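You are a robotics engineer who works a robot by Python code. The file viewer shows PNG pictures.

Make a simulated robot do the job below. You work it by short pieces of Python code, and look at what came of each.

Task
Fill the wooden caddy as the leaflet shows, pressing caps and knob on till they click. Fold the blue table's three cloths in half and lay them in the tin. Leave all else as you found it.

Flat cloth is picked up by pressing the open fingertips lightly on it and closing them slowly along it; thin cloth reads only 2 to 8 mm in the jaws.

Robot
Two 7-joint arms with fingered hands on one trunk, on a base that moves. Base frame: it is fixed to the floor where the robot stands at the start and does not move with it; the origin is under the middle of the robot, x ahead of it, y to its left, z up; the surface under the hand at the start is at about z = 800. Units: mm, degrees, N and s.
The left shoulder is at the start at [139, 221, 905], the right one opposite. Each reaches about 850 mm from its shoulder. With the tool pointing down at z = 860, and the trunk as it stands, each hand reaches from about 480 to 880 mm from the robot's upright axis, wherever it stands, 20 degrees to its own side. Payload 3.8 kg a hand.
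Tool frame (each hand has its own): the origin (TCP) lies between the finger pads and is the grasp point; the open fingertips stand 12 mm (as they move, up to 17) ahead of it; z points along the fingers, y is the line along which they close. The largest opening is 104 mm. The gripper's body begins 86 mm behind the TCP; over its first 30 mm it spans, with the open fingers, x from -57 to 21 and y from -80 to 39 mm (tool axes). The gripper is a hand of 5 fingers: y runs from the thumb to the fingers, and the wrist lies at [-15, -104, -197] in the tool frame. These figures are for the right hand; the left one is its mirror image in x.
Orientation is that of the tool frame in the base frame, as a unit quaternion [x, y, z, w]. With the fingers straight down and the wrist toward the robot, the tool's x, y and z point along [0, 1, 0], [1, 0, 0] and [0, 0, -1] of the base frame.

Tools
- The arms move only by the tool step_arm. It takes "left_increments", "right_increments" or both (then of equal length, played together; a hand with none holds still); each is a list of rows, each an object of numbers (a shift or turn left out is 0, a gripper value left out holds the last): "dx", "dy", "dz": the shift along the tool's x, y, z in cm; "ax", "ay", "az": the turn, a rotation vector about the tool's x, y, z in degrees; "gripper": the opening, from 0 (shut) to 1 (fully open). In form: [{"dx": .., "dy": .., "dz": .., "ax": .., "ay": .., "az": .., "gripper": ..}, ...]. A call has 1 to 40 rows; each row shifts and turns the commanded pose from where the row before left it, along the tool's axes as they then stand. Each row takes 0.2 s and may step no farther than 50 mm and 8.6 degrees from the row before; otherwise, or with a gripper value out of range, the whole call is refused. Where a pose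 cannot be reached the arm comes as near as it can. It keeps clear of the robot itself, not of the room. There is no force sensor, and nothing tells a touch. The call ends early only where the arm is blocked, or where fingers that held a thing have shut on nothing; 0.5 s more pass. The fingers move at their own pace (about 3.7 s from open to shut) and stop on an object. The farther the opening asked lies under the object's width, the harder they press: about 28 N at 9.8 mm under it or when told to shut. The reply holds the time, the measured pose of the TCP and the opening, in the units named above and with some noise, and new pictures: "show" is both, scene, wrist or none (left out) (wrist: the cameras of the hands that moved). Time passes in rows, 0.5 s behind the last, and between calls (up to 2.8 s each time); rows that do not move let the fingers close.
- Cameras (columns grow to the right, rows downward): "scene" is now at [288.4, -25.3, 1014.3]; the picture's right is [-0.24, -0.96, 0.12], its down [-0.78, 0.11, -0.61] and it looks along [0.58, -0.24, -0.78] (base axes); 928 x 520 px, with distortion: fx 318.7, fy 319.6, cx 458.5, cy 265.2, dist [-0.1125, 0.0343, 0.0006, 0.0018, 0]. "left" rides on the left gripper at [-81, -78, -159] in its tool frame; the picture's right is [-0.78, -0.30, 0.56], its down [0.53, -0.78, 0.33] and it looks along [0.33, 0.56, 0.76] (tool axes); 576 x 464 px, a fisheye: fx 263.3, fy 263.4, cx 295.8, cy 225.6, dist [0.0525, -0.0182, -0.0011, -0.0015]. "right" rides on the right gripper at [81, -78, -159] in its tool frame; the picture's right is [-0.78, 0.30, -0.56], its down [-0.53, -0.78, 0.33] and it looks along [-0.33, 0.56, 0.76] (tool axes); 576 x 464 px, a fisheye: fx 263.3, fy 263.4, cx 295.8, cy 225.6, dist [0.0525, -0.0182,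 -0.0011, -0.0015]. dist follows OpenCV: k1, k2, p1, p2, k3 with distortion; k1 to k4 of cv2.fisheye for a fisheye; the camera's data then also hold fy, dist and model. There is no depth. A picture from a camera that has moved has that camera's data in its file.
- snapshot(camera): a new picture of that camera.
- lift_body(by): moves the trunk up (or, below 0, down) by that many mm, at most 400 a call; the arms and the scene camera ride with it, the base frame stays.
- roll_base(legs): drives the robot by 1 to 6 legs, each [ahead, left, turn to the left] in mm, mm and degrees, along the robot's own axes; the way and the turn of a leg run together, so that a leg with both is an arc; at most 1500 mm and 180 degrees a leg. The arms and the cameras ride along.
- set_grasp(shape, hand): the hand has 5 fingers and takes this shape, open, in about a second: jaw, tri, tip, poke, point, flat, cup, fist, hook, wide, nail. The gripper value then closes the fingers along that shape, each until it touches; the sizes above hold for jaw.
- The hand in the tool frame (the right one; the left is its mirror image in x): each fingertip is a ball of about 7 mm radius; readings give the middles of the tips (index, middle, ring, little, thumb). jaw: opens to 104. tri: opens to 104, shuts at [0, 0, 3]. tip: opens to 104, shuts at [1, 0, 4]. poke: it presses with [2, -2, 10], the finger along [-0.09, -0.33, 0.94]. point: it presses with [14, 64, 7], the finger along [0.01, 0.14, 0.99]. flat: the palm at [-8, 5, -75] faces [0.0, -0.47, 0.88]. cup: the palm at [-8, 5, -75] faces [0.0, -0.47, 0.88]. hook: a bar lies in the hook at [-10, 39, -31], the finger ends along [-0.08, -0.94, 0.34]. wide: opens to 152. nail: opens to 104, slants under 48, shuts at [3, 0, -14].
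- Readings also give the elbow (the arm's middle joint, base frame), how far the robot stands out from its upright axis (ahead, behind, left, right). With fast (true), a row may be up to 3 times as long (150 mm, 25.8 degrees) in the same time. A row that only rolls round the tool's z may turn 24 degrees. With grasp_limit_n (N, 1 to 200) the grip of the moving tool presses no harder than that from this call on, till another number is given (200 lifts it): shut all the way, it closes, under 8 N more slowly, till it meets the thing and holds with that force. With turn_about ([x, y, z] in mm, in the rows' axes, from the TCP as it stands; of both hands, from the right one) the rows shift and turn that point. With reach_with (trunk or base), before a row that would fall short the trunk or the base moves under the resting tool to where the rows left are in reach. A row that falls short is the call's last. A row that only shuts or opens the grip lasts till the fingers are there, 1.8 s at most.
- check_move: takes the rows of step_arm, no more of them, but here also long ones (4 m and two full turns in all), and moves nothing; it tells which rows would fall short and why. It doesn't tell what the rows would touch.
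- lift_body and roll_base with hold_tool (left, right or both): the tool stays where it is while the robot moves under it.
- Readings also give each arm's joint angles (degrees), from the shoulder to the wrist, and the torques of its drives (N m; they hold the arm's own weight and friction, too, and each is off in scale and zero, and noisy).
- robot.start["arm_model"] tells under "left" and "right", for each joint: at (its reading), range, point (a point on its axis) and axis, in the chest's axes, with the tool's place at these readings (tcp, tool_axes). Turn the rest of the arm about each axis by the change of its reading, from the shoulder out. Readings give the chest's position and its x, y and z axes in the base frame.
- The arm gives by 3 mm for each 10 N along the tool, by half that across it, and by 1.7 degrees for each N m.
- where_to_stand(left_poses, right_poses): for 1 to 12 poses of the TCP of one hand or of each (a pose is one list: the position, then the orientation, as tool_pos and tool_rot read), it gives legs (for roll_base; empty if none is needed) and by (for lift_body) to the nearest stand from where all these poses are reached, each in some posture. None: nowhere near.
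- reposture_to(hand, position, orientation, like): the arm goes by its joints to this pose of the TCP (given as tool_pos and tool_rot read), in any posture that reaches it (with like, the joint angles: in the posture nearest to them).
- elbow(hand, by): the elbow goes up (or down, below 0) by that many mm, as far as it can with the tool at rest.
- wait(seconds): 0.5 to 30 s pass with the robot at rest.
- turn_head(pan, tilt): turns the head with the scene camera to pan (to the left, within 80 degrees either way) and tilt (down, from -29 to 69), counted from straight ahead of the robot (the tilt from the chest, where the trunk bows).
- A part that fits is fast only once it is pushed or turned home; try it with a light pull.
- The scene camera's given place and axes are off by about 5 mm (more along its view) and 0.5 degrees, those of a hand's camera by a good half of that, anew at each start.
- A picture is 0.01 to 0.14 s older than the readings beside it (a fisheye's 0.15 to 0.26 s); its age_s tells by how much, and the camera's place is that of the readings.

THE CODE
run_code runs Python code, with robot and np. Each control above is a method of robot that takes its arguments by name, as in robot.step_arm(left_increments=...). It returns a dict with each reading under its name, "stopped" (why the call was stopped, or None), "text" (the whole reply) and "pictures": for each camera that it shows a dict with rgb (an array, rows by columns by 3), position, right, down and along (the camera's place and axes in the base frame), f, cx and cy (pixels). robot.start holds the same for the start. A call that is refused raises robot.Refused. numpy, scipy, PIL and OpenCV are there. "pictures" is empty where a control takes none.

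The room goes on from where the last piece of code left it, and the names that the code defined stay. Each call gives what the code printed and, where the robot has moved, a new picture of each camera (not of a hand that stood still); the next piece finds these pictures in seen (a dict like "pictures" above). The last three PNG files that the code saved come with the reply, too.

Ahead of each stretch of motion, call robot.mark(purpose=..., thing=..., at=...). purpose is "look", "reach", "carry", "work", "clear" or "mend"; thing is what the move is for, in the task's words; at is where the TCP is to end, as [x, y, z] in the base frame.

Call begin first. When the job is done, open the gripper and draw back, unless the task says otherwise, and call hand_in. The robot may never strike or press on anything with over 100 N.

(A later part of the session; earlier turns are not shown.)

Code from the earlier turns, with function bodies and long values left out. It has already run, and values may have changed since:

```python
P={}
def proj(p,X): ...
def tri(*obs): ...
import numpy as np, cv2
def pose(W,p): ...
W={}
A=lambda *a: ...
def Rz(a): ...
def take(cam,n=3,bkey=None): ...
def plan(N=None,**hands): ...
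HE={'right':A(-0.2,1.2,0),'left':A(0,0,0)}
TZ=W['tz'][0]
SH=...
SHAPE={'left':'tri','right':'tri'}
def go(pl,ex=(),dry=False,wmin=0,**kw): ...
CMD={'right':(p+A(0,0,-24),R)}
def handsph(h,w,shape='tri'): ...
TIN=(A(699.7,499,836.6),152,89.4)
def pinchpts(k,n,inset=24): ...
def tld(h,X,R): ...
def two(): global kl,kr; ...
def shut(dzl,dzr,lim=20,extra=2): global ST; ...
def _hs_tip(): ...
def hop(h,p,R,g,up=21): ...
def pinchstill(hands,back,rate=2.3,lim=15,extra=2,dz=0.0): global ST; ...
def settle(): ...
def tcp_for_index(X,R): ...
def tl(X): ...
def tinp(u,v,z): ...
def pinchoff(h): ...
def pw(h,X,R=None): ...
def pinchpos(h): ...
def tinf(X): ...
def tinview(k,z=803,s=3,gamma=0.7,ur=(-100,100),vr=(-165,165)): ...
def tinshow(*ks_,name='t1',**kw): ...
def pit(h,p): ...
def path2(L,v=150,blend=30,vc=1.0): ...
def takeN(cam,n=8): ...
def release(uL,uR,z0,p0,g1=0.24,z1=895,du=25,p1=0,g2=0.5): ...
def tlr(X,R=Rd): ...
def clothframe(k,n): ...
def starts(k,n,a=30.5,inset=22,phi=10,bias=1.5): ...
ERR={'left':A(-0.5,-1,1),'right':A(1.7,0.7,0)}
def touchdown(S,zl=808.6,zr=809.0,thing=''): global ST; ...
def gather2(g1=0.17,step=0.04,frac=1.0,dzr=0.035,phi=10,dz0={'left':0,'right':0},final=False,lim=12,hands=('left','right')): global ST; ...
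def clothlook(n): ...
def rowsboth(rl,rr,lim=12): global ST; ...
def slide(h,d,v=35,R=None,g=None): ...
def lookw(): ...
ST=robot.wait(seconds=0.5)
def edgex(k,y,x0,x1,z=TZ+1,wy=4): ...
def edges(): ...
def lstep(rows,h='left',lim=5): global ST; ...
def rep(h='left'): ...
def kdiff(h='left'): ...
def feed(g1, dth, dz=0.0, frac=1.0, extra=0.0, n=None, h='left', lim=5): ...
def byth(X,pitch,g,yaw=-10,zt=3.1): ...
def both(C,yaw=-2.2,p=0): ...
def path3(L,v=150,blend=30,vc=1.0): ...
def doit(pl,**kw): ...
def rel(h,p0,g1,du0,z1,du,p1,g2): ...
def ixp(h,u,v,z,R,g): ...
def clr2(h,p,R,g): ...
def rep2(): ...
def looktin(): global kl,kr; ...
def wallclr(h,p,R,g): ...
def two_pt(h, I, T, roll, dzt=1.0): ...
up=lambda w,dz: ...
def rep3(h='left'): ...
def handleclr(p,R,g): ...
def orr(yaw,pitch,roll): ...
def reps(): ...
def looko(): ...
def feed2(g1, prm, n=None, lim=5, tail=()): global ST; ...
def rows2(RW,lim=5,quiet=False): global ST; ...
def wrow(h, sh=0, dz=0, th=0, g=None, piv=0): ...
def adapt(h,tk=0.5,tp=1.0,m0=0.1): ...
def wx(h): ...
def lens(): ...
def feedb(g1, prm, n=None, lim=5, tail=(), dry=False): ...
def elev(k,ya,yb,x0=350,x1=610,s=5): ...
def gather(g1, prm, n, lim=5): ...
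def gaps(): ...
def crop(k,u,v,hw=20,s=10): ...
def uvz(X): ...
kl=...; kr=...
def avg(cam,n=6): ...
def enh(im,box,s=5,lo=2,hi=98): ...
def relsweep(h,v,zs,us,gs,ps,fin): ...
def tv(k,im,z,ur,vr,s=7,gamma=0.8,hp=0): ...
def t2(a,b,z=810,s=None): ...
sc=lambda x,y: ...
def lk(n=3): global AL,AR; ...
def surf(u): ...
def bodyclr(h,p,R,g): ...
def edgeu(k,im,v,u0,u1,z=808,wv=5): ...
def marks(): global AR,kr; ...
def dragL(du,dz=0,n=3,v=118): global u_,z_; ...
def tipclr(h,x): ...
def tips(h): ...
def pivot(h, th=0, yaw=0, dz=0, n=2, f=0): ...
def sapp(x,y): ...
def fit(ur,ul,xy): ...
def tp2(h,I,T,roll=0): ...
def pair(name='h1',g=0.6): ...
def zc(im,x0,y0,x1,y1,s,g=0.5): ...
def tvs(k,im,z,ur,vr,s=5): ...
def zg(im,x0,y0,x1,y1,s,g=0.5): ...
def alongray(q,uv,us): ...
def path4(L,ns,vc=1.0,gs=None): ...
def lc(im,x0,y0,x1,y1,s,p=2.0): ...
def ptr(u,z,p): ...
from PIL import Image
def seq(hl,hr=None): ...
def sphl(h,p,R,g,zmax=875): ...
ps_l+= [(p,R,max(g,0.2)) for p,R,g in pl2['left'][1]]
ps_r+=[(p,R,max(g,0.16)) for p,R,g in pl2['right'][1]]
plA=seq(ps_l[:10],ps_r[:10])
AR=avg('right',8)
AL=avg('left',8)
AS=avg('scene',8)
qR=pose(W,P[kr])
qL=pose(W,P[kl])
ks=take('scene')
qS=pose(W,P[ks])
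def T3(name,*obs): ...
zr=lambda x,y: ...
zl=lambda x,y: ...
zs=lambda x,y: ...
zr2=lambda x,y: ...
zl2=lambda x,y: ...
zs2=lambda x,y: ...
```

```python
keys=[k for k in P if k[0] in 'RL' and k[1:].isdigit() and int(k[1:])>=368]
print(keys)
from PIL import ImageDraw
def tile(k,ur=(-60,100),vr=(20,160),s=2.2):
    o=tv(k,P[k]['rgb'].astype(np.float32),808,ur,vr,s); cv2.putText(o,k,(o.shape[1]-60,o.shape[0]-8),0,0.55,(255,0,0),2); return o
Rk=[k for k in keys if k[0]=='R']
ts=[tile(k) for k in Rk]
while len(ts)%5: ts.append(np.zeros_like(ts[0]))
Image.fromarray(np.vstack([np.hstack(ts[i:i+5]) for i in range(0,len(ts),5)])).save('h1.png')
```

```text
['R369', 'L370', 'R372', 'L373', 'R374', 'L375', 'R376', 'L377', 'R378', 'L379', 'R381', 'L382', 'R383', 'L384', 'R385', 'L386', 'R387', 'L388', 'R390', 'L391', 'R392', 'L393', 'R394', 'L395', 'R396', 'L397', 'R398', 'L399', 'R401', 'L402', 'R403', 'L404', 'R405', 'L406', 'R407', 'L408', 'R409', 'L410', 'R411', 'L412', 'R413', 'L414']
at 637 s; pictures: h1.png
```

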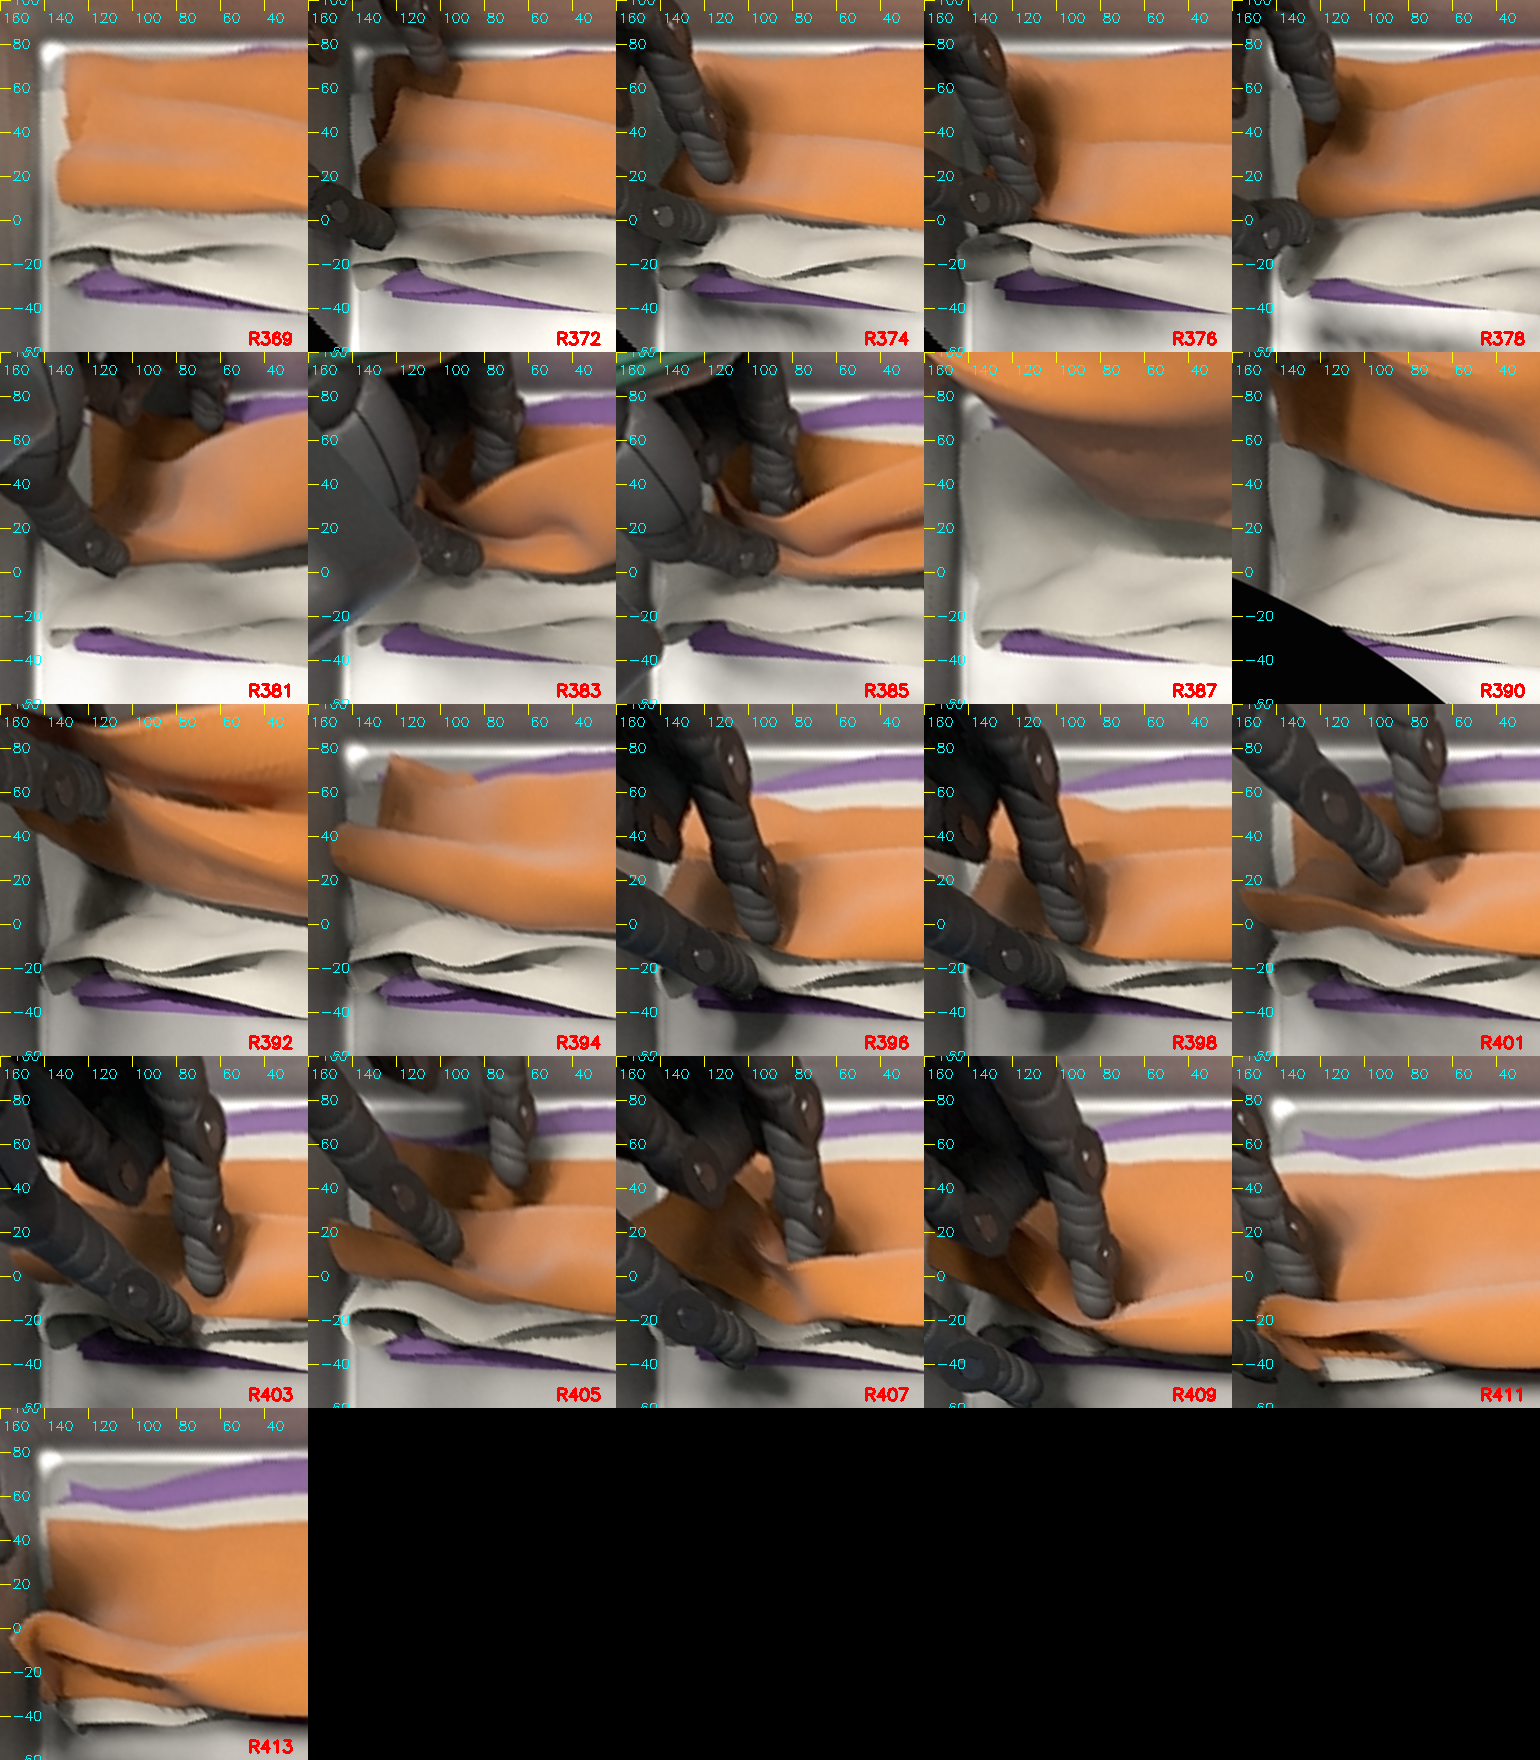

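```python
def tile2(k,ur=(-10,100),vr=(40,160),s=5,hp=0,g=0.7):
    o=tv(k,P[k]['rgb'].astype(np.float32),808,ur,vr,s,gamma=g,hp=hp); cv2.putText(o,k,(o.shape[1]-60,o.shape[0]-8),0,0.55,(255,0,0),2); return o
Image.fromarray(np.vstack([np.hstack([tile2('R394'),tile2('L395')]),np.hstack([tile2('R394',hp=6),tile2('L395',hp=6)]),np.hstack([tile2('R405',g=0.5),tile2('R403',g=0.5)])])).save('h1.png')
print([k for k in P if k[0]=='S' and k[1:].isdigit() and int(k[1:])>=360])
Image.fromarray(np.vstack([np.hstack([cv2.resize(P[k]['rgb'],None,fx=1.3,fy=1.3,interpolation=cv2.INTER_CUBIC) for k in kk]) for kk in(('R387','L388'),('R390','L391'),('R392','L393'))])).save('h2.png')
```

```text
['S361', 'S368', 'S371', 'S380', 'S389', 'S400', 'S415']
at 637 s; pictures: h1.png, h2.png
```

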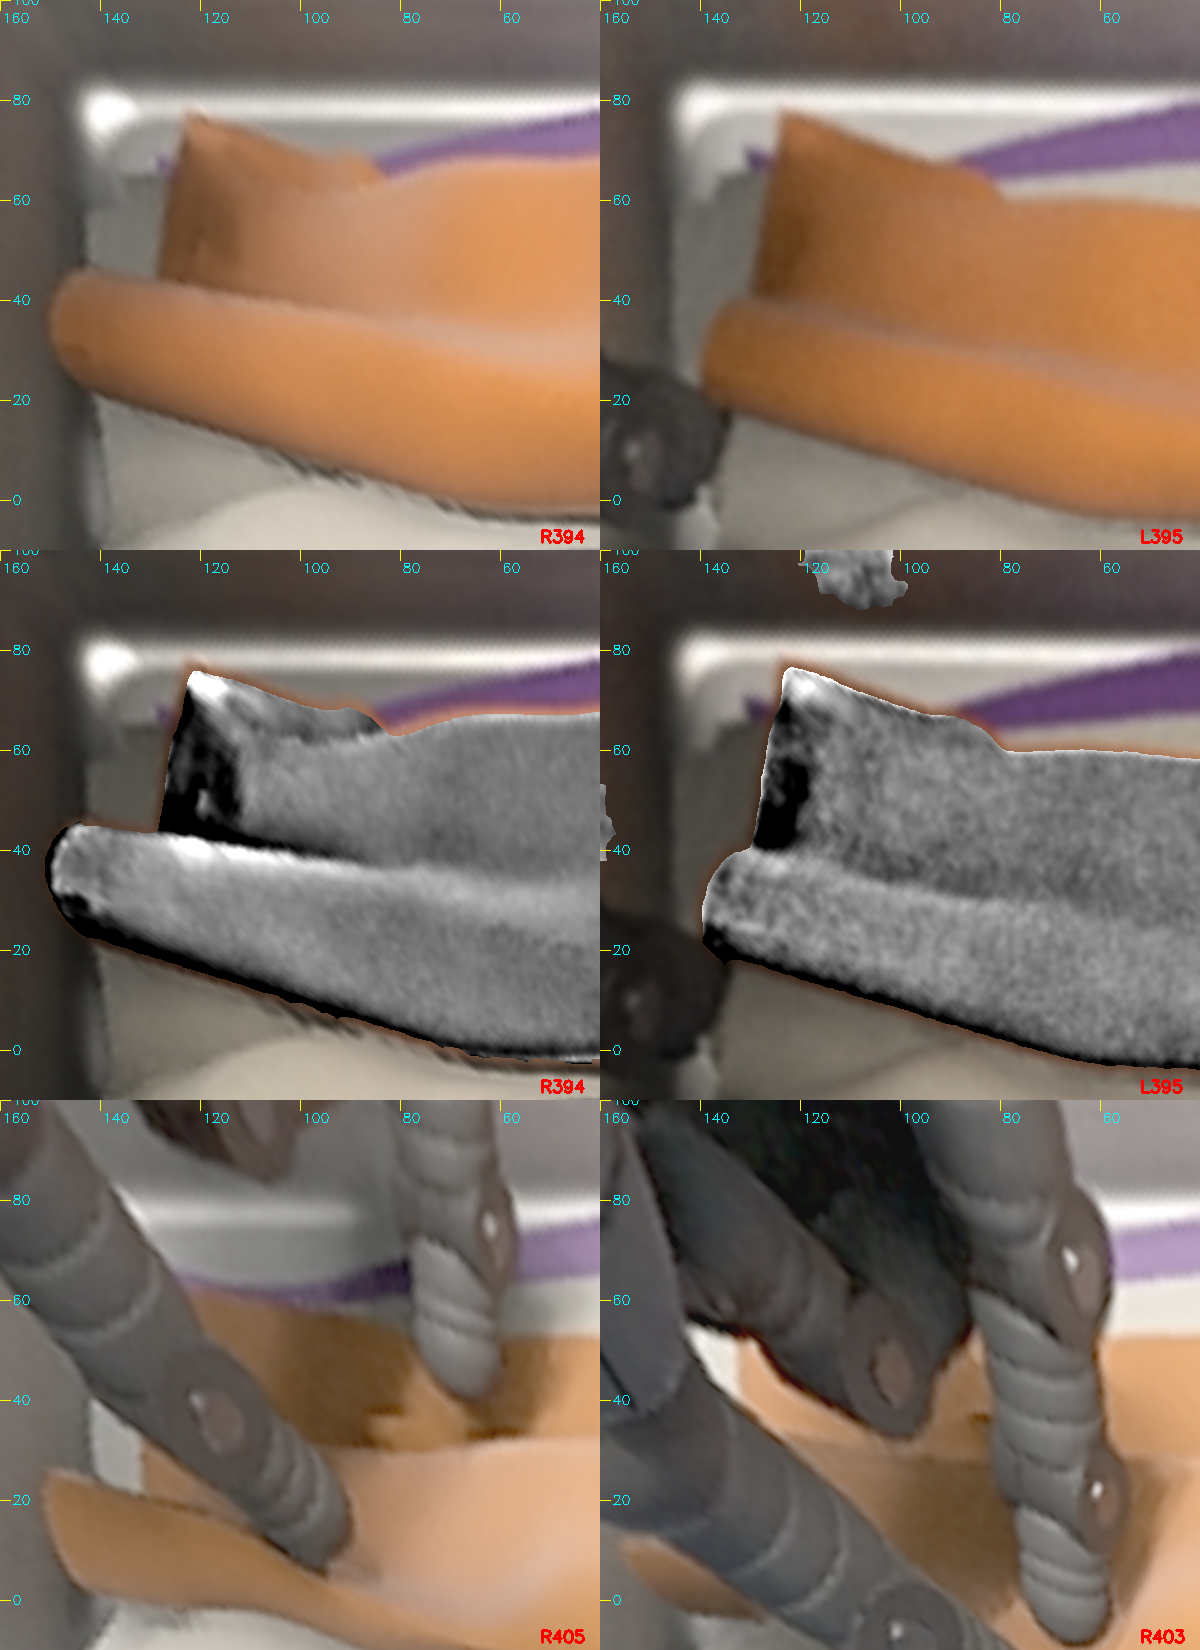

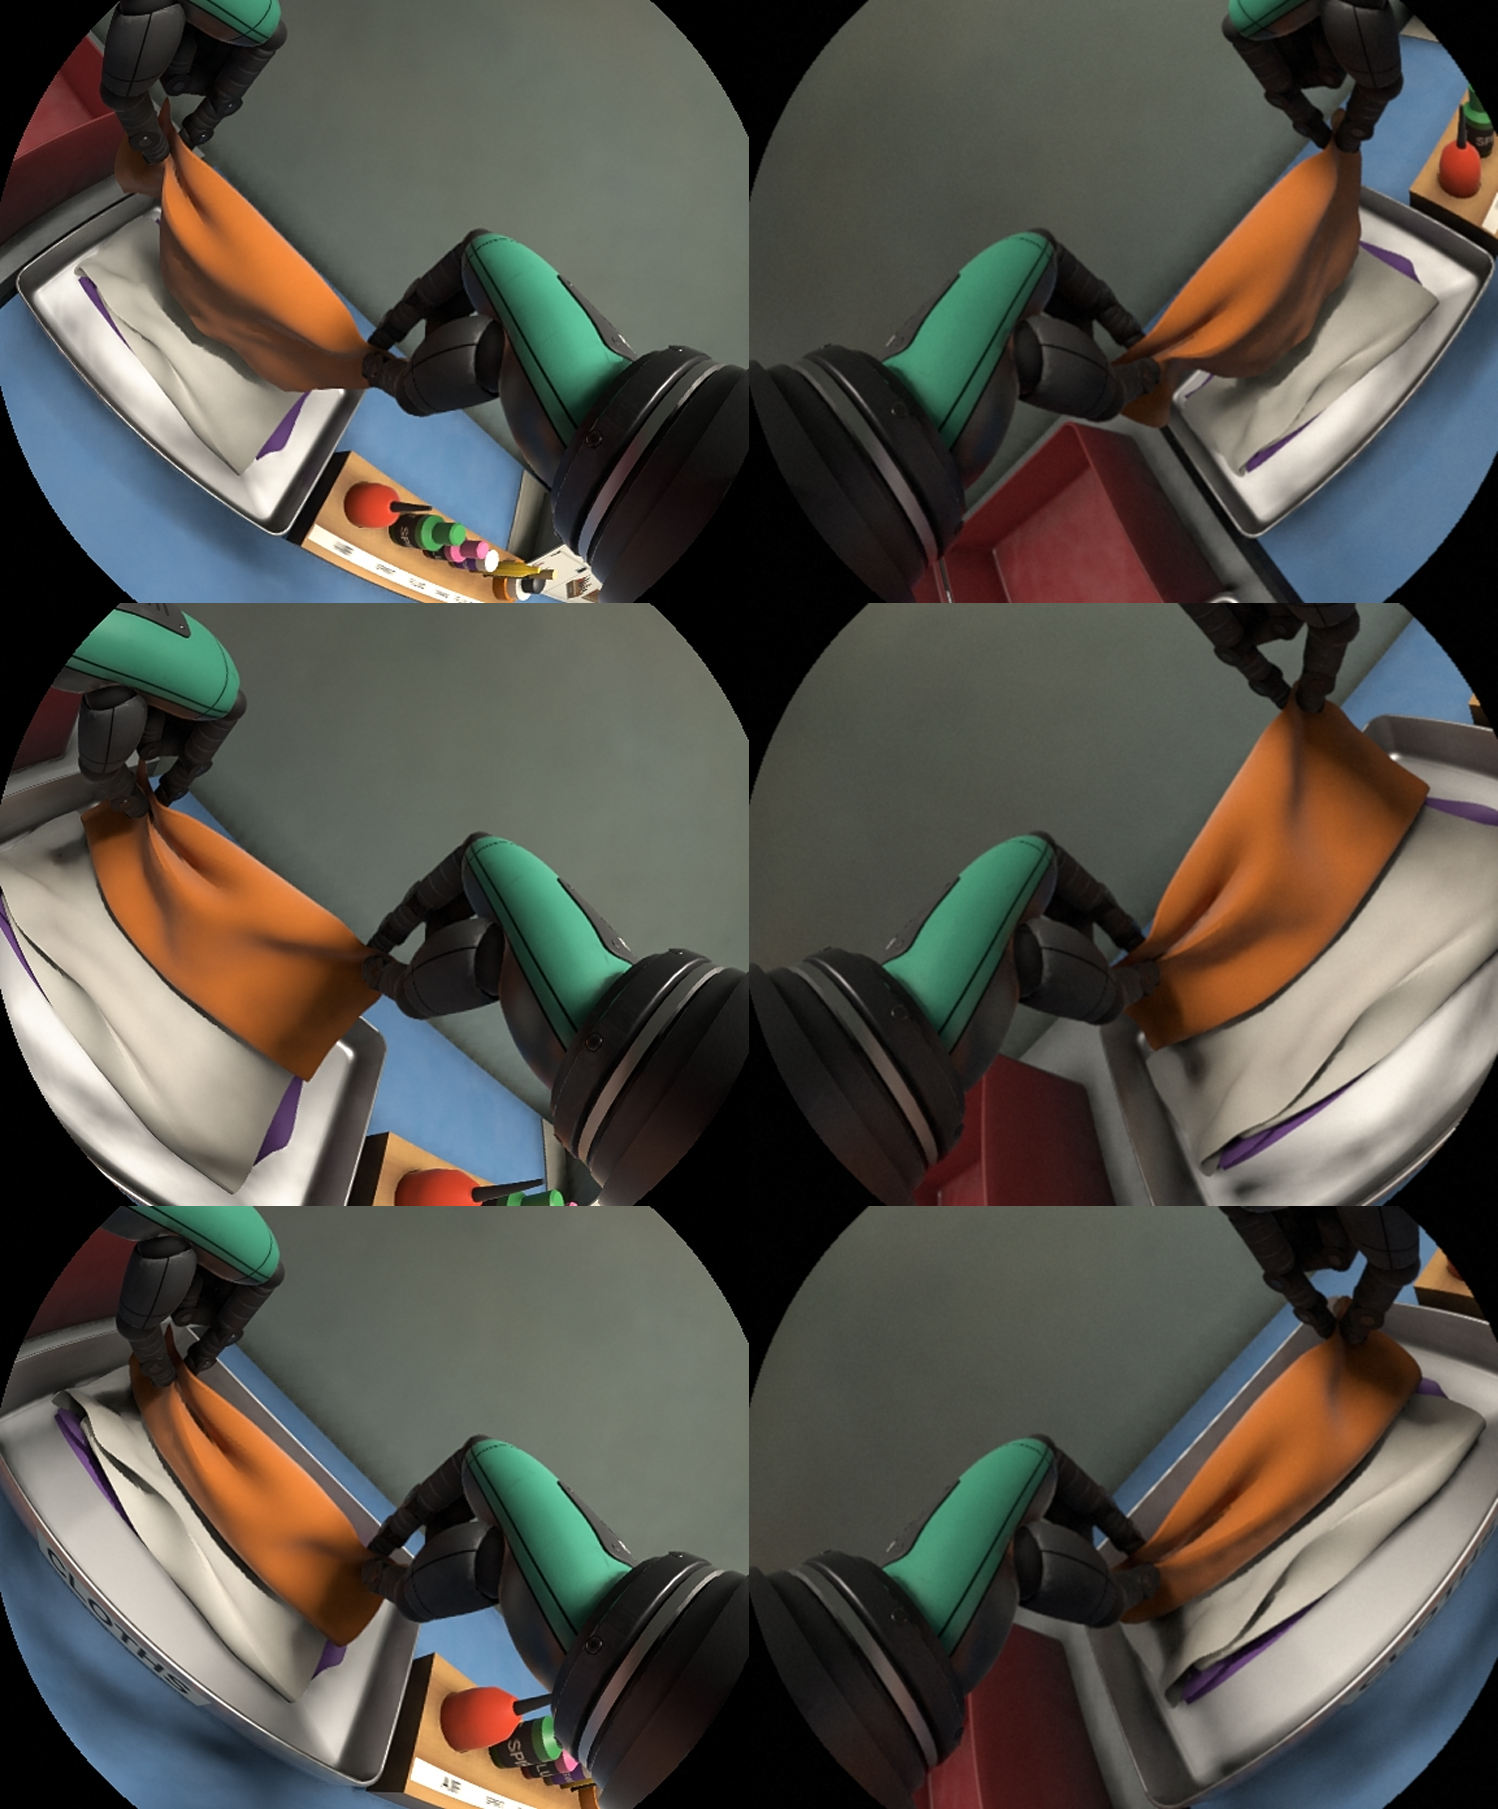

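```python
RS6=orr(-8,-4,0); TI=A(-6,59,3)
def ix1(u,v,z,R=RS6,g=1.0): return (tld('left',tinp(u,v,TZ+z)-R@TI,R),R,g)
RO=orr(0,12,0)
pl=plan(left=dict(wps=[ix1(-20,103,82,RS6,0.75),ix1(-52,103,76),ix1(-56,103,66)],start=CMD['left'],v=35),
        right=dict(wps=[(tld('right',tinp(-36,-105,925),orr(6,9,0)),orr(6,9,0),0.3),(tld('right',tinp(-40,-150,975),RO),RO,0.4)],start=CMD['right'],v=60))
for p,R,g in pl['left'][1]:
    X=p+ERR['left']+R@A(*HE['left']); print(uvz(X+R@A(-6*g,7.3+51.7*g,3.5))-A(0,0,TZ),uvz(X+R@A(0,-8-52*g,2.8))-A(0,0,TZ),round(g,2),wallclr('left',p,R,g))
print(go(pl,ex=('table',),dry=True))
```

```text
[-17.4  105.3   79.64] [-54.8  113.9   86.34] 0.23 {}
[-18.5  105.1   79.64] [-59.5  114.4   86.74] 0.26 {}
[-20.2  105.    79.74] [-67.   115.2   87.24] 0.32 {}
[-22.   104.9   79.94] [-74.9  116.    87.74] 0.38 {}
[-23.7  104.9   80.14] [-82.9  116.7   88.24] 0.44 {}
[-25.5  105.    80.44] [-90.8  117.4   88.64] 0.5 {}
[-27.1  105.    80.74] [-98.6  118.    88.84] 0.56 {}
[-28.5  105.1   80.94] [-106.4   118.5    88.94] 0.62 {}
[-29.8  105.1   81.14] [-113.9   118.8    88.84] 0.68 {}
[-31.   105.2   81.24] [-121.3   119.     88.54] 0.74 {}
[-34.7  105.1   80.84] [-130.2   119.5    88.24] 0.79 {}
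[-39.1  104.8   79.94] [-139.6   120.     87.74] 0.83 {}
[-43.3  104.3   78.64] [-149.1   120.4    86.84] 0.89 {}
[-46.7  103.6   76.84] [-158.6   120.7    85.44] 0.95 {}
[-49.1  103.    74.74] [-166.5   121.     83.74] 1.0 {}
[-54.   103.    70.64] [-171.4   121.     79.64] 1.0 {}
[-55.5  103.    66.74] [-173.    121.     75.74] 1.0 {}
[-56.   103.    65.54] [-173.5   121.     74.54] 1.0 {}
  left 18 rows; near: {'tin': (22.0, 'middle', 17)}
  right 18 rows; near: {}
  hand-hand (49, 5)
True
at 637 s; pictures: scene
```

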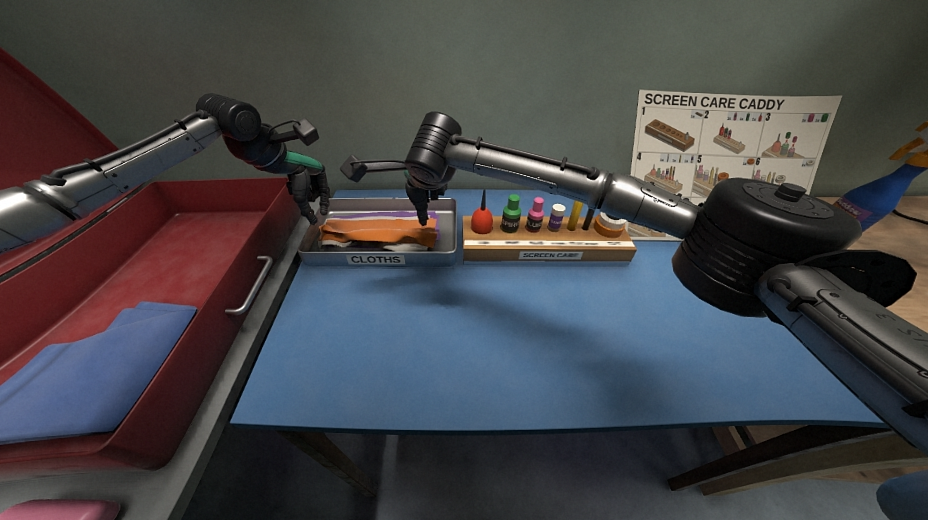

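```python
print(SHAPE, SH if len(str(SH))<300 else type(SH))
for shp in('tip','tri'):
    nm,C,r=handsph('left',103,shp)
    print(shp,[(n,c.round(0).tolist(),round(float(x),1)) for n,c,x in zip(nm,C,r) if n=='middle'])
Image.fromarray(np.vstack([zc(AR,60,0,220,110,6,0.45),zc(AS,275,150,355,230,12,0.45)])).save('z1.png')
```

```text
{'left': 'tri', 'right': 'tri'} <class 'dict'>
tip [('middle', [9.0, 28.0, -81.0], 9.0), ('middle', [9.0, 28.0, -76.0], 8.9), ('middle', [9.0, 28.0, -71.0], 8.8), ('middle', [9.0, 29.0, -66.0], 8.7), ('middle', [9.0, 29.0, -61.0], 8.6), ('middle', [9.0, 29.0, -56.0], 8.4), ('middle', [9.0, 29.0, -51.0], 8.3), ('middle', [9.0, 30.0, -46.0], 8.2), ('middle', [9.0, 30.0, -41.0], 8.1), ('middle', [9.0, 30.0, -36.0], 8.0), ('middle', [9.0, 30.0, -36.0], 8.0), ('middle', [9.0, 24.0, -36.0], 7.9), ('middle', [9.0, 19.0, -36.0], 7.8), ('middle', [9.0, 13.0, -36.0], 7.7), ('middle', [9.0, 8.0, -36.0], 7.6), ('middle', [9.0, 2.0, -36.0], 7.5), ('middle', [9.0, 2.0, -36.0], 7.5), ('middle', [9.0, -0.0, -41.0], 7.2), ('middle', [9.0, -2.0, -46.0], 7.0), ('middle', [9.0, -5.0, -50.0], 6.8), ('middle', [9.0, -7.0, -55.0], 6.5)]
tri [('middle', [9.0, 28.0, -81.0], 9.0), ('middle', [9.0, 31.0, -76.0], 8.9), ('middle', [9.0, 33.0, -72.0], 8.9), ('middle', [9.0, 36.0, -67.0], 8.8), ('middle', [9.0, 39.0, -63.0], 8.8), ('middle', [10.0, 41.0, -58.0], 8.7), ('middle', [10.0, 44.0, -54.0], 8.7), ('middle', [10.0, 47.0, -49.0], 8.6), ('middle', [10.0, 49.0, -44.0], 8.6), ('middle', [10.0, 52.0, -40.0], 8.5), ('middle', [10.0, 52.0, -40.0], 8.5), ('middle', [10.0, 53.0, -35.0], 8.3), ('middle', [10.0, 54.0, -30.0], 8.1), ('middle', [10.0, 55.0, -25.0], 7.9), ('middle', [10.0, 56.0, -20.0], 7.7), ('middle', [10.0, 57.0, -15.0], 7.5), ('middle', [10.0, 57.0, -15.0],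 7.5), ('middle', [10.0, 57.0, -9.0], 7.2), ('middle', [9.0, 58.0, -2.0], 6.8), ('middle', [8.0, 58.0, 4.0], 6.5)]
at 637 s; pictures: z1.png
```

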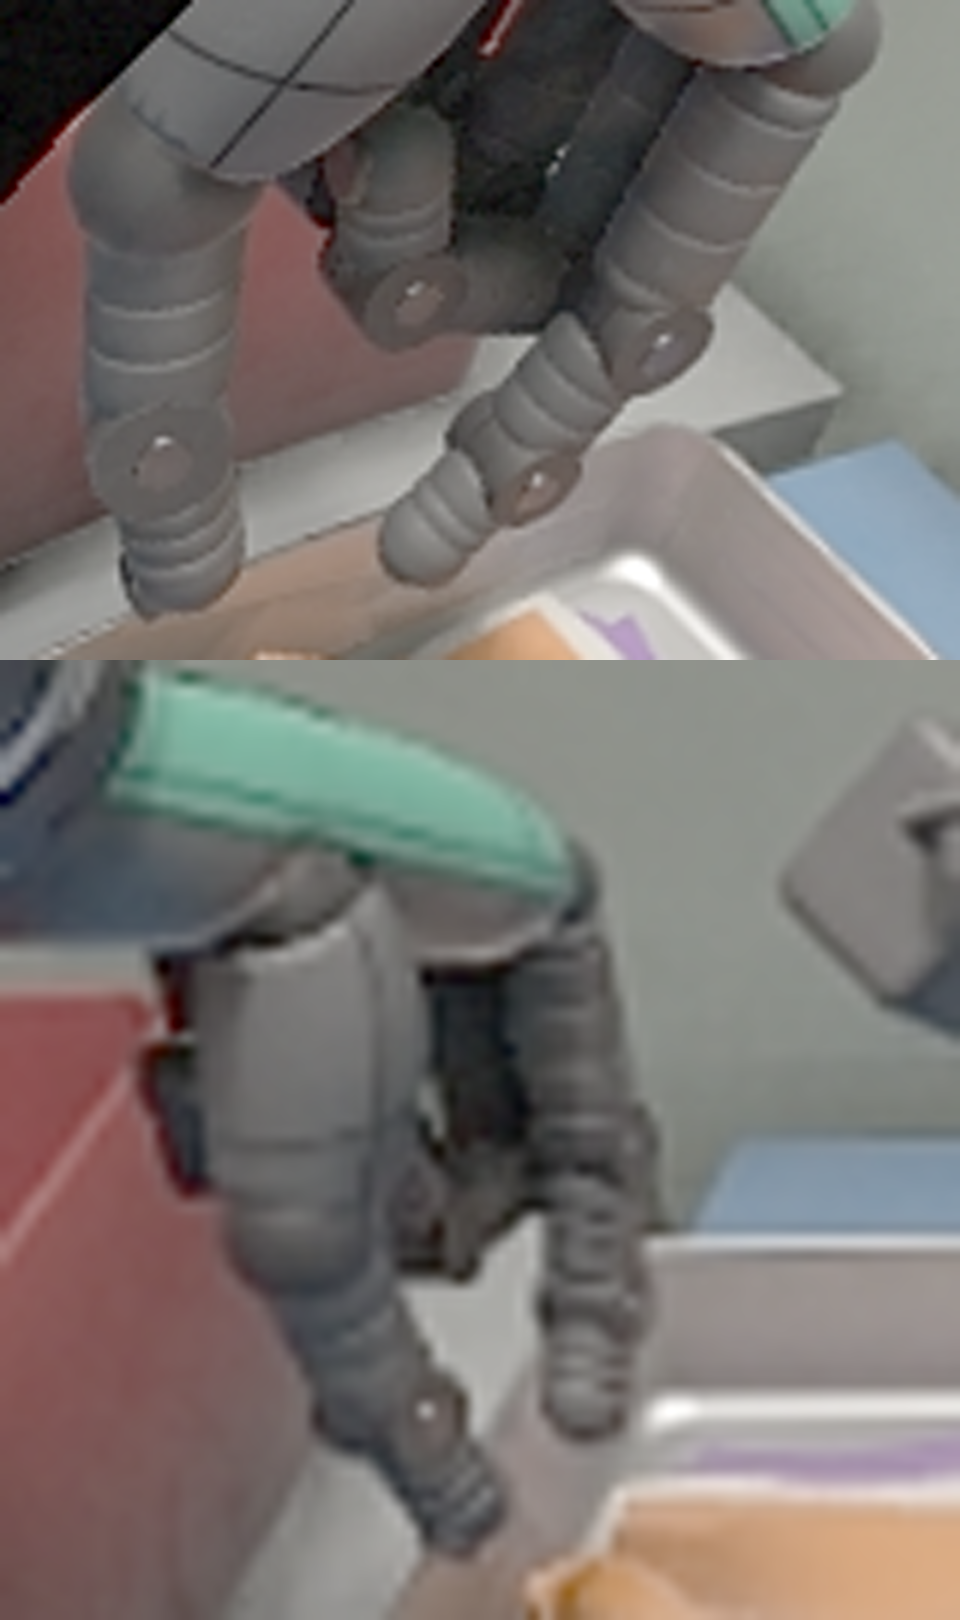

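```python
SHAPE['left']='tip'; SHAPE['right']='tip'
robot.mark(purpose='mend',thing='orange cloth',at=[float(x) for x in pl['left'][1][-1][0]])
doit(pl); rep3(); lk(4)
print(ST['left_fingertips'])
AS=avg('scene',4); Image.fromarray(zc(AS,280,170,460,280,6,0.6)).save('s1.png')
```

```text
left 18 rows; near: {'tin': (22.2, 'index', 17)}
  right 18 rows; near: {}
  hand-hand (49, 5)
  left miss [ 0.63  0.56 -2.33] [0.22 0.21 0.04]
  right miss [ 1.34 -0.42 -0.43] [-0.2  -0.02  0.31]
  left [590.6 622.1 871. ] w 96.2 q [84.6, 65.3, -75.8, 105.3, 63.9, -64.3, 37.7] elb [238.0, 843.1, 1073.0]
  right [651.3 349.6 974.9] w 42.3 q [99.1, 23.6, -81.6, 90.8, 44.0, -76.6, 66.8] elb [342.0, 52.9, 1102.8]
  t 641.2 stopped None chest [36.4, 376.5, 1114.3]
left [array([-57.1, 110.5,  64.2]), array([-173. ,  120.6,   74. ])] miss [ 0.63  0.56 -2.33] w 96.2 [ 0.6 56.6  2.4] [ -0.9 -60.1   1.2] [10.09, 3.98, 7.15, 0.88, -0.43, 0.8, 0.08]
[[0.6, 56.6, 2.4], [8.7, -3.2, -47.1], [25.0, -7.4, -54.9], [36.0, -7.9, -61.3], [-0.9, -60.1, 1.2]]
at 646 s; pictures: scene, right, left, t1.png, s1.png
```

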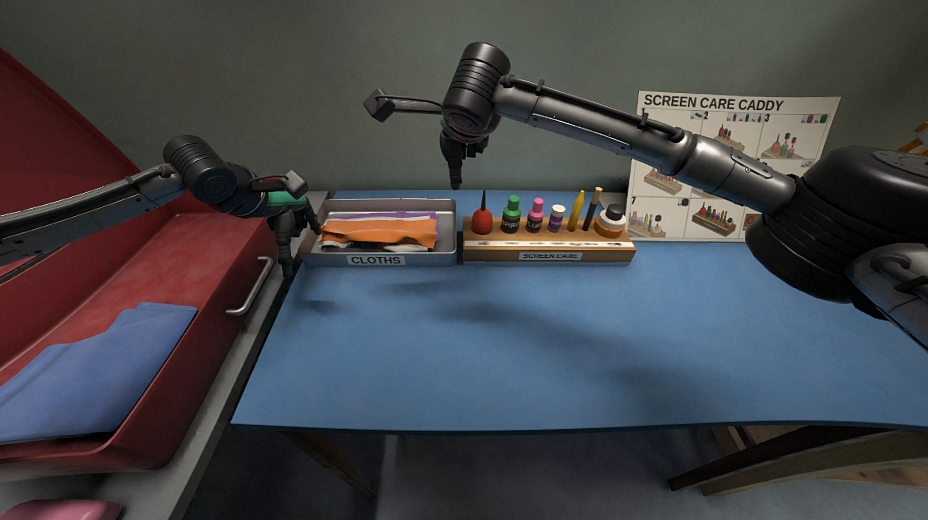

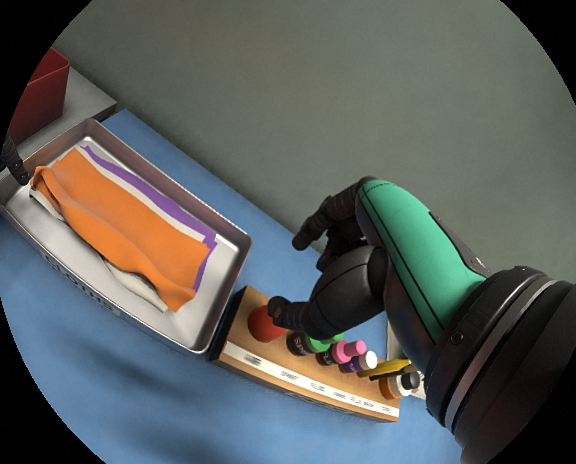

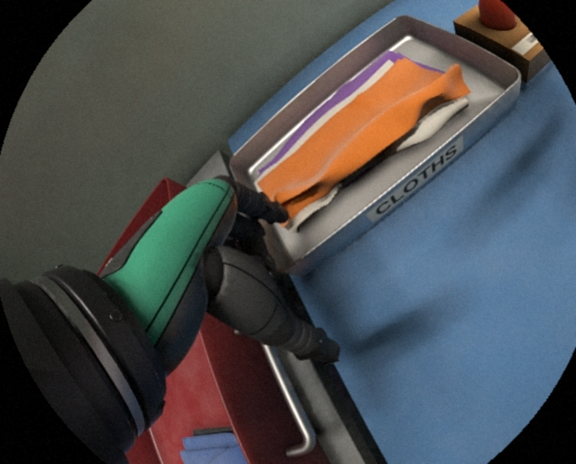

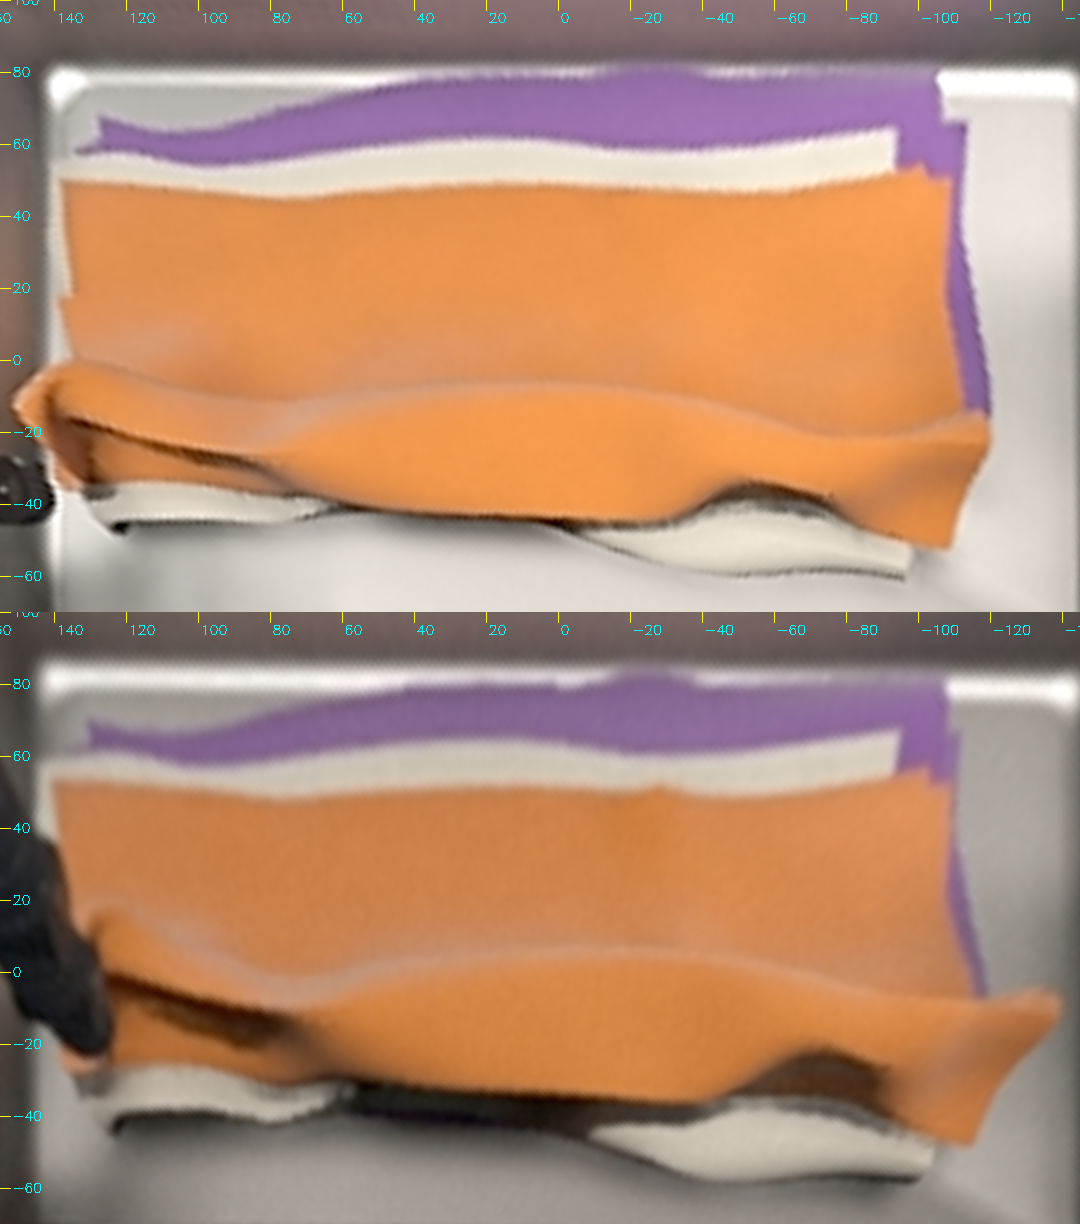

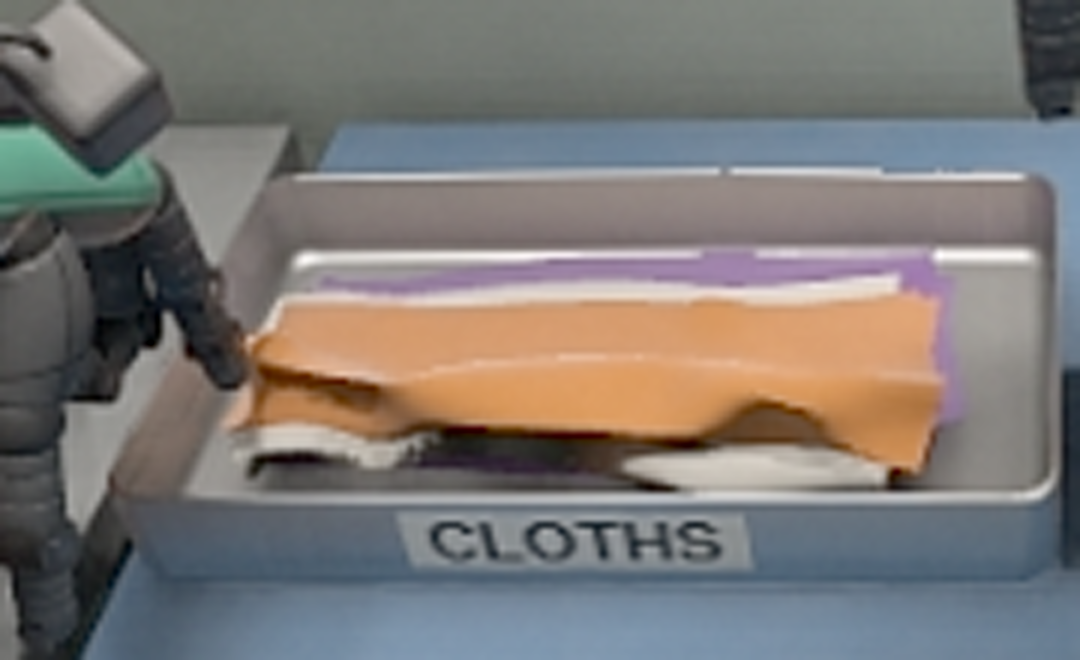

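```python
AR=avg('right',24); AL=avg('left',24)
def hpv(k,im,ur,vr,s,amp=25,sig=6,sm=0.6):
    q=pose(W,P[k]); H=int((ur[1]-ur[0])*s); Wd=int((vr[1]-vr[0])*s)
    V,U=np.meshgrid(vr[1]-np.arange(Wd)/s,ur[1]-np.arange(H)/s)
    X=np.c_[U.ravel(),V.ravel(),np.zeros(U.size)]@Rz(-2.2).T+A(TIN[0][0],TIN[0][1],808)
    uv=proj(q,X).astype(np.float32); o=cv2.remap(im.astype(np.float32),uv[:,0].reshape(H,Wd),uv[:,1].reshape(H,Wd),cv2.INTER_CUBIC); o=np.clip(o,1,255)
    m=((o[...,0]-o[...,2])/o.sum(2)>0.17).astype(np.float32); m=cv2.erode(m,np.ones((int(s*2),int(s*2))))
    g=o[...,1]+o[...,2]; 
    f=lambda x,sg: cv2.GaussianBlur(x*m,(0,0),s*sg)/(cv2.GaussianBlur(m,(0,0),s*sg)+1e-4)
    r=np.clip(128+amp*128*(f(g,sm)/(f(g,sig)+1)-1),0,255)
    out=np.ascontiguousarray((np.repeat(r[...,None],3,2)*m[...,None]+o*(1-m[...,None])).astype(np.uint8))
    for u in range(-100,101,20):
        rr=int((ur[1]-u)*s); cv2.putText(out,str(u),(2,rr+4),0,0.45,(0,255,255),1)
    for v in range(-160,161,20):
        c=int((vr[1]-v)*s); cv2.putText(out,str(v),(c-8,12),0,0.45,(255,0,0),1)
    return out
Image.fromarray(np.vstack([hpv(k,im,(-20,65),(-120,155),5) for k,im in((kr,AR),(kl,AL))])).save('t2.png')
Image.fromarray(np.vstack([zc(AR,20,135,110,215,11,1.0),zc(AL,245,160,335,240,11,1.0)])).save('z1.png')
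```

```text
at 656 s; pictures: t2.png, z1.png
```

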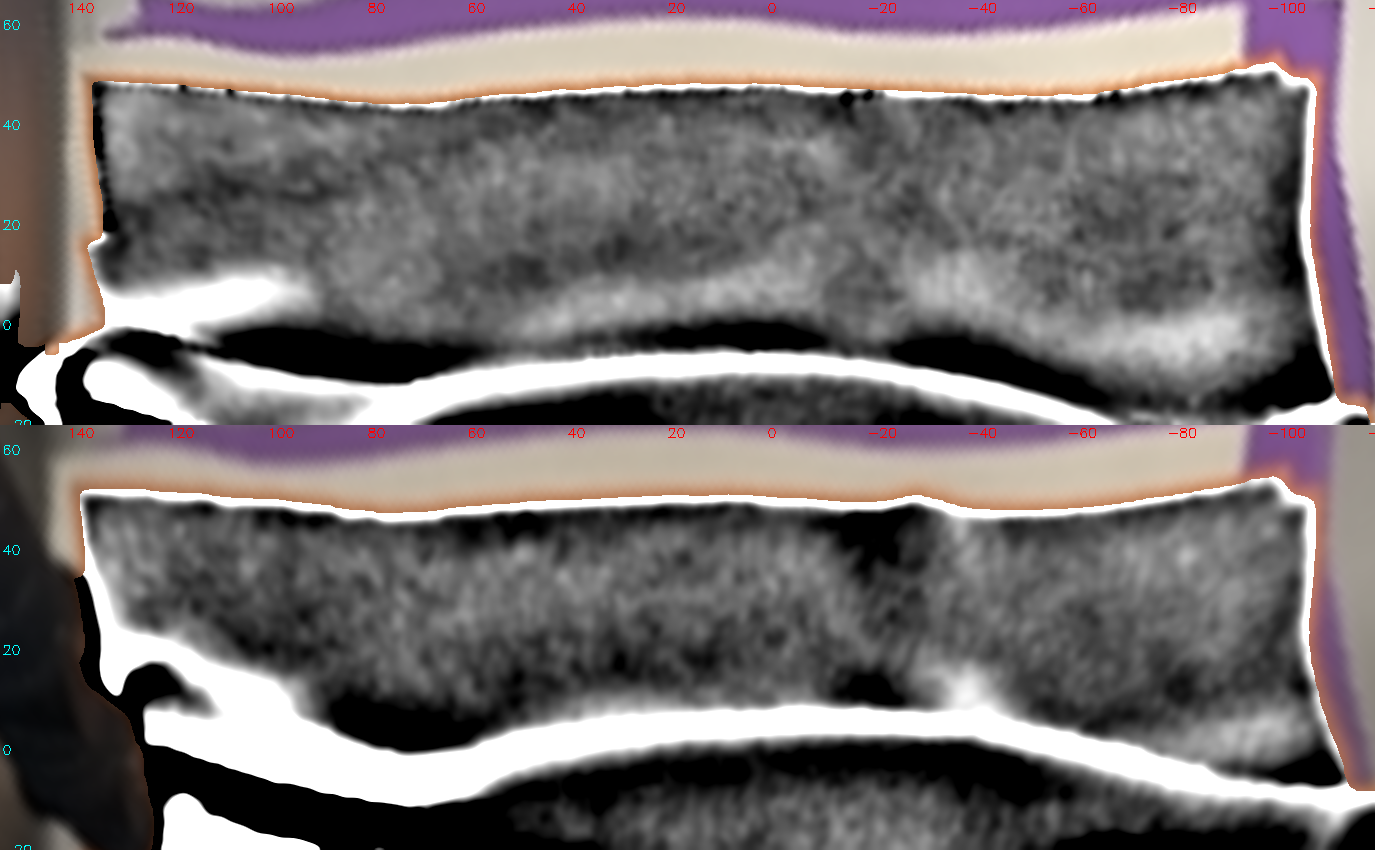

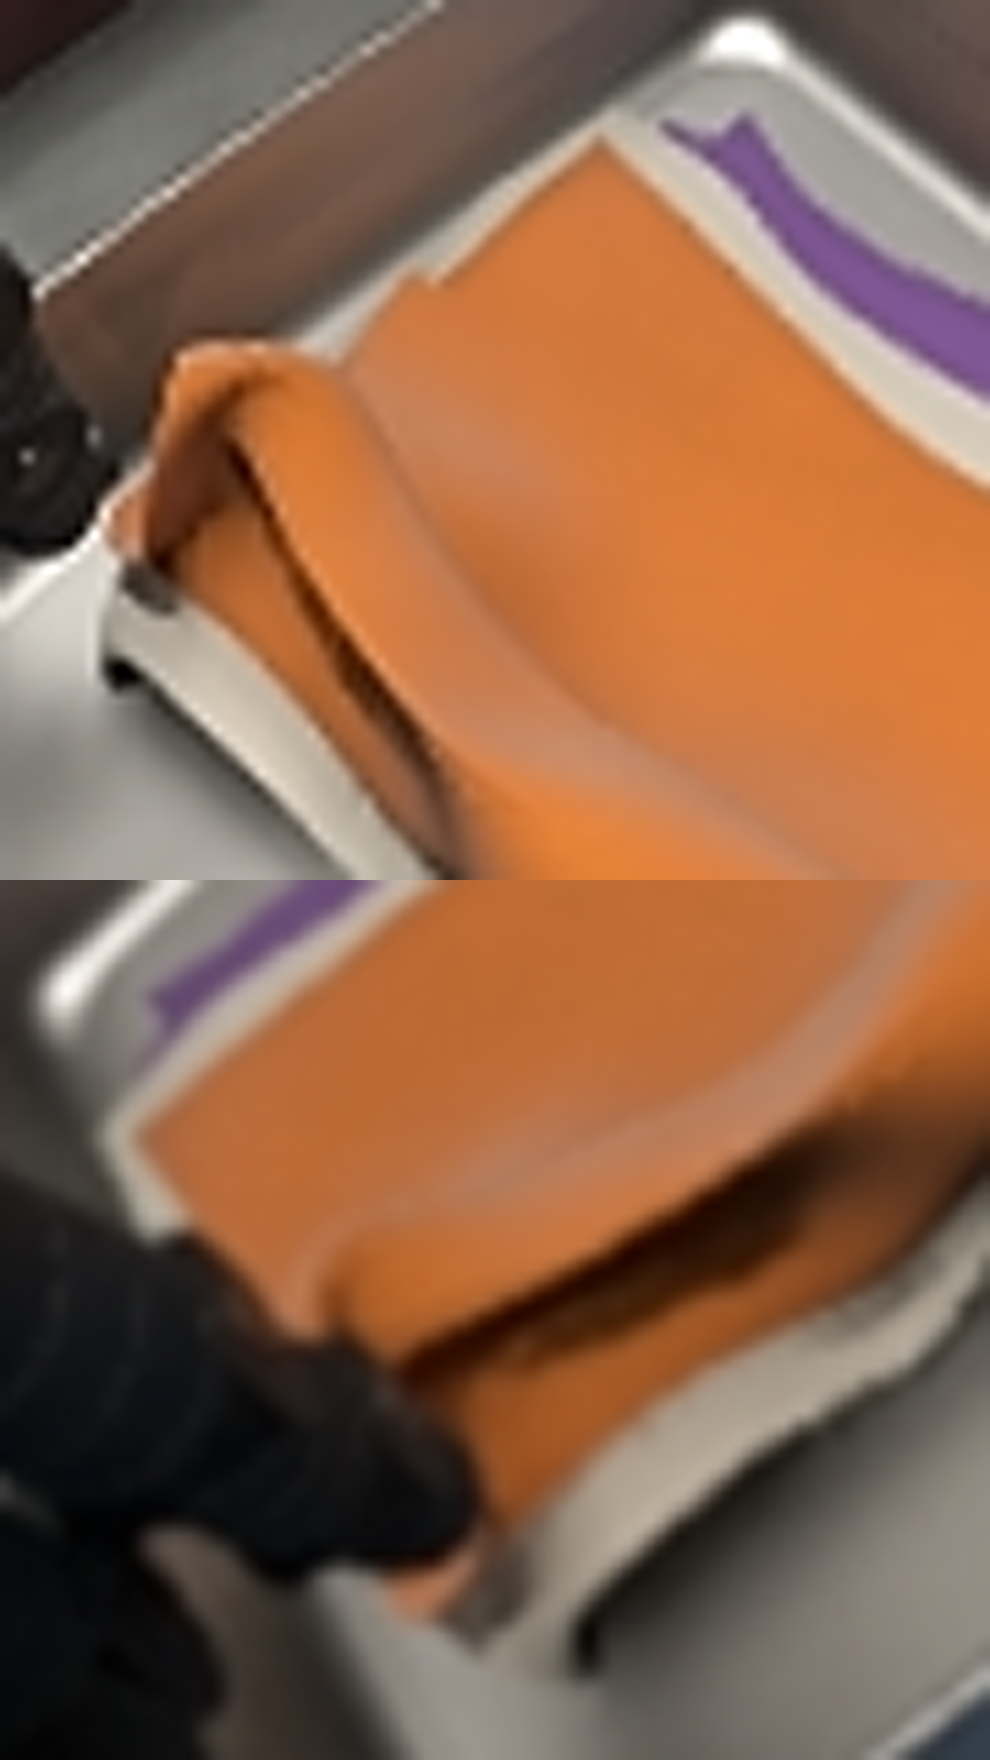

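```python
def raw(k,x0,y0,x1,y1,s,lo=None):
    im=P[k]['rgb'].astype(np.float32)[y0:y1,x0:x1]
    im=cv2.GaussianBlur(im,(0,0),0.5)
    return cv2.resize(np.clip(im,0,255).astype(np.uint8),None,fx=s,fy=s,interpolation=cv2.INTER_CUBIC)
def ratio(im,x0,y0,x1,y1,s,lo=0.2,hi=0.55):
    im=cv2.GaussianBlur(im.astype(np.float32),(0,0),0.6)[y0:y1,x0:x1]; r=im[...,2]/(im[...,0]+1)
    o=np.clip((r-lo)/(hi-lo),0,1)*255
    return cv2.cvtColor(cv2.applyColorMap(cv2.resize(o.astype(np.uint8),None,fx=s,fy=s,interpolation=cv2.INTER_CUBIC),cv2.COLORMAP_TURBO),cv2.COLOR_BGR2RGB)
a=np.hstack([raw('R411',110,55,210,145,7),ratio(P['R411']['rgb'],110,55,210,145,7,0.25,0.6)])
b=np.hstack([raw('R413',100,85,200,175,7),ratio(P['R413']['rgb'],100,85,200,175,7,0.25,0.6)])
c=np.hstack([zc(AR,35,140,135,230,7,1.0),ratio(AR,35,140,135,230,7,0.2,0.36)])
Image.fromarray(np.vstack([a,b,c])).save('z1.png')
```

```text
at 656 s; pictures: z1.png
```

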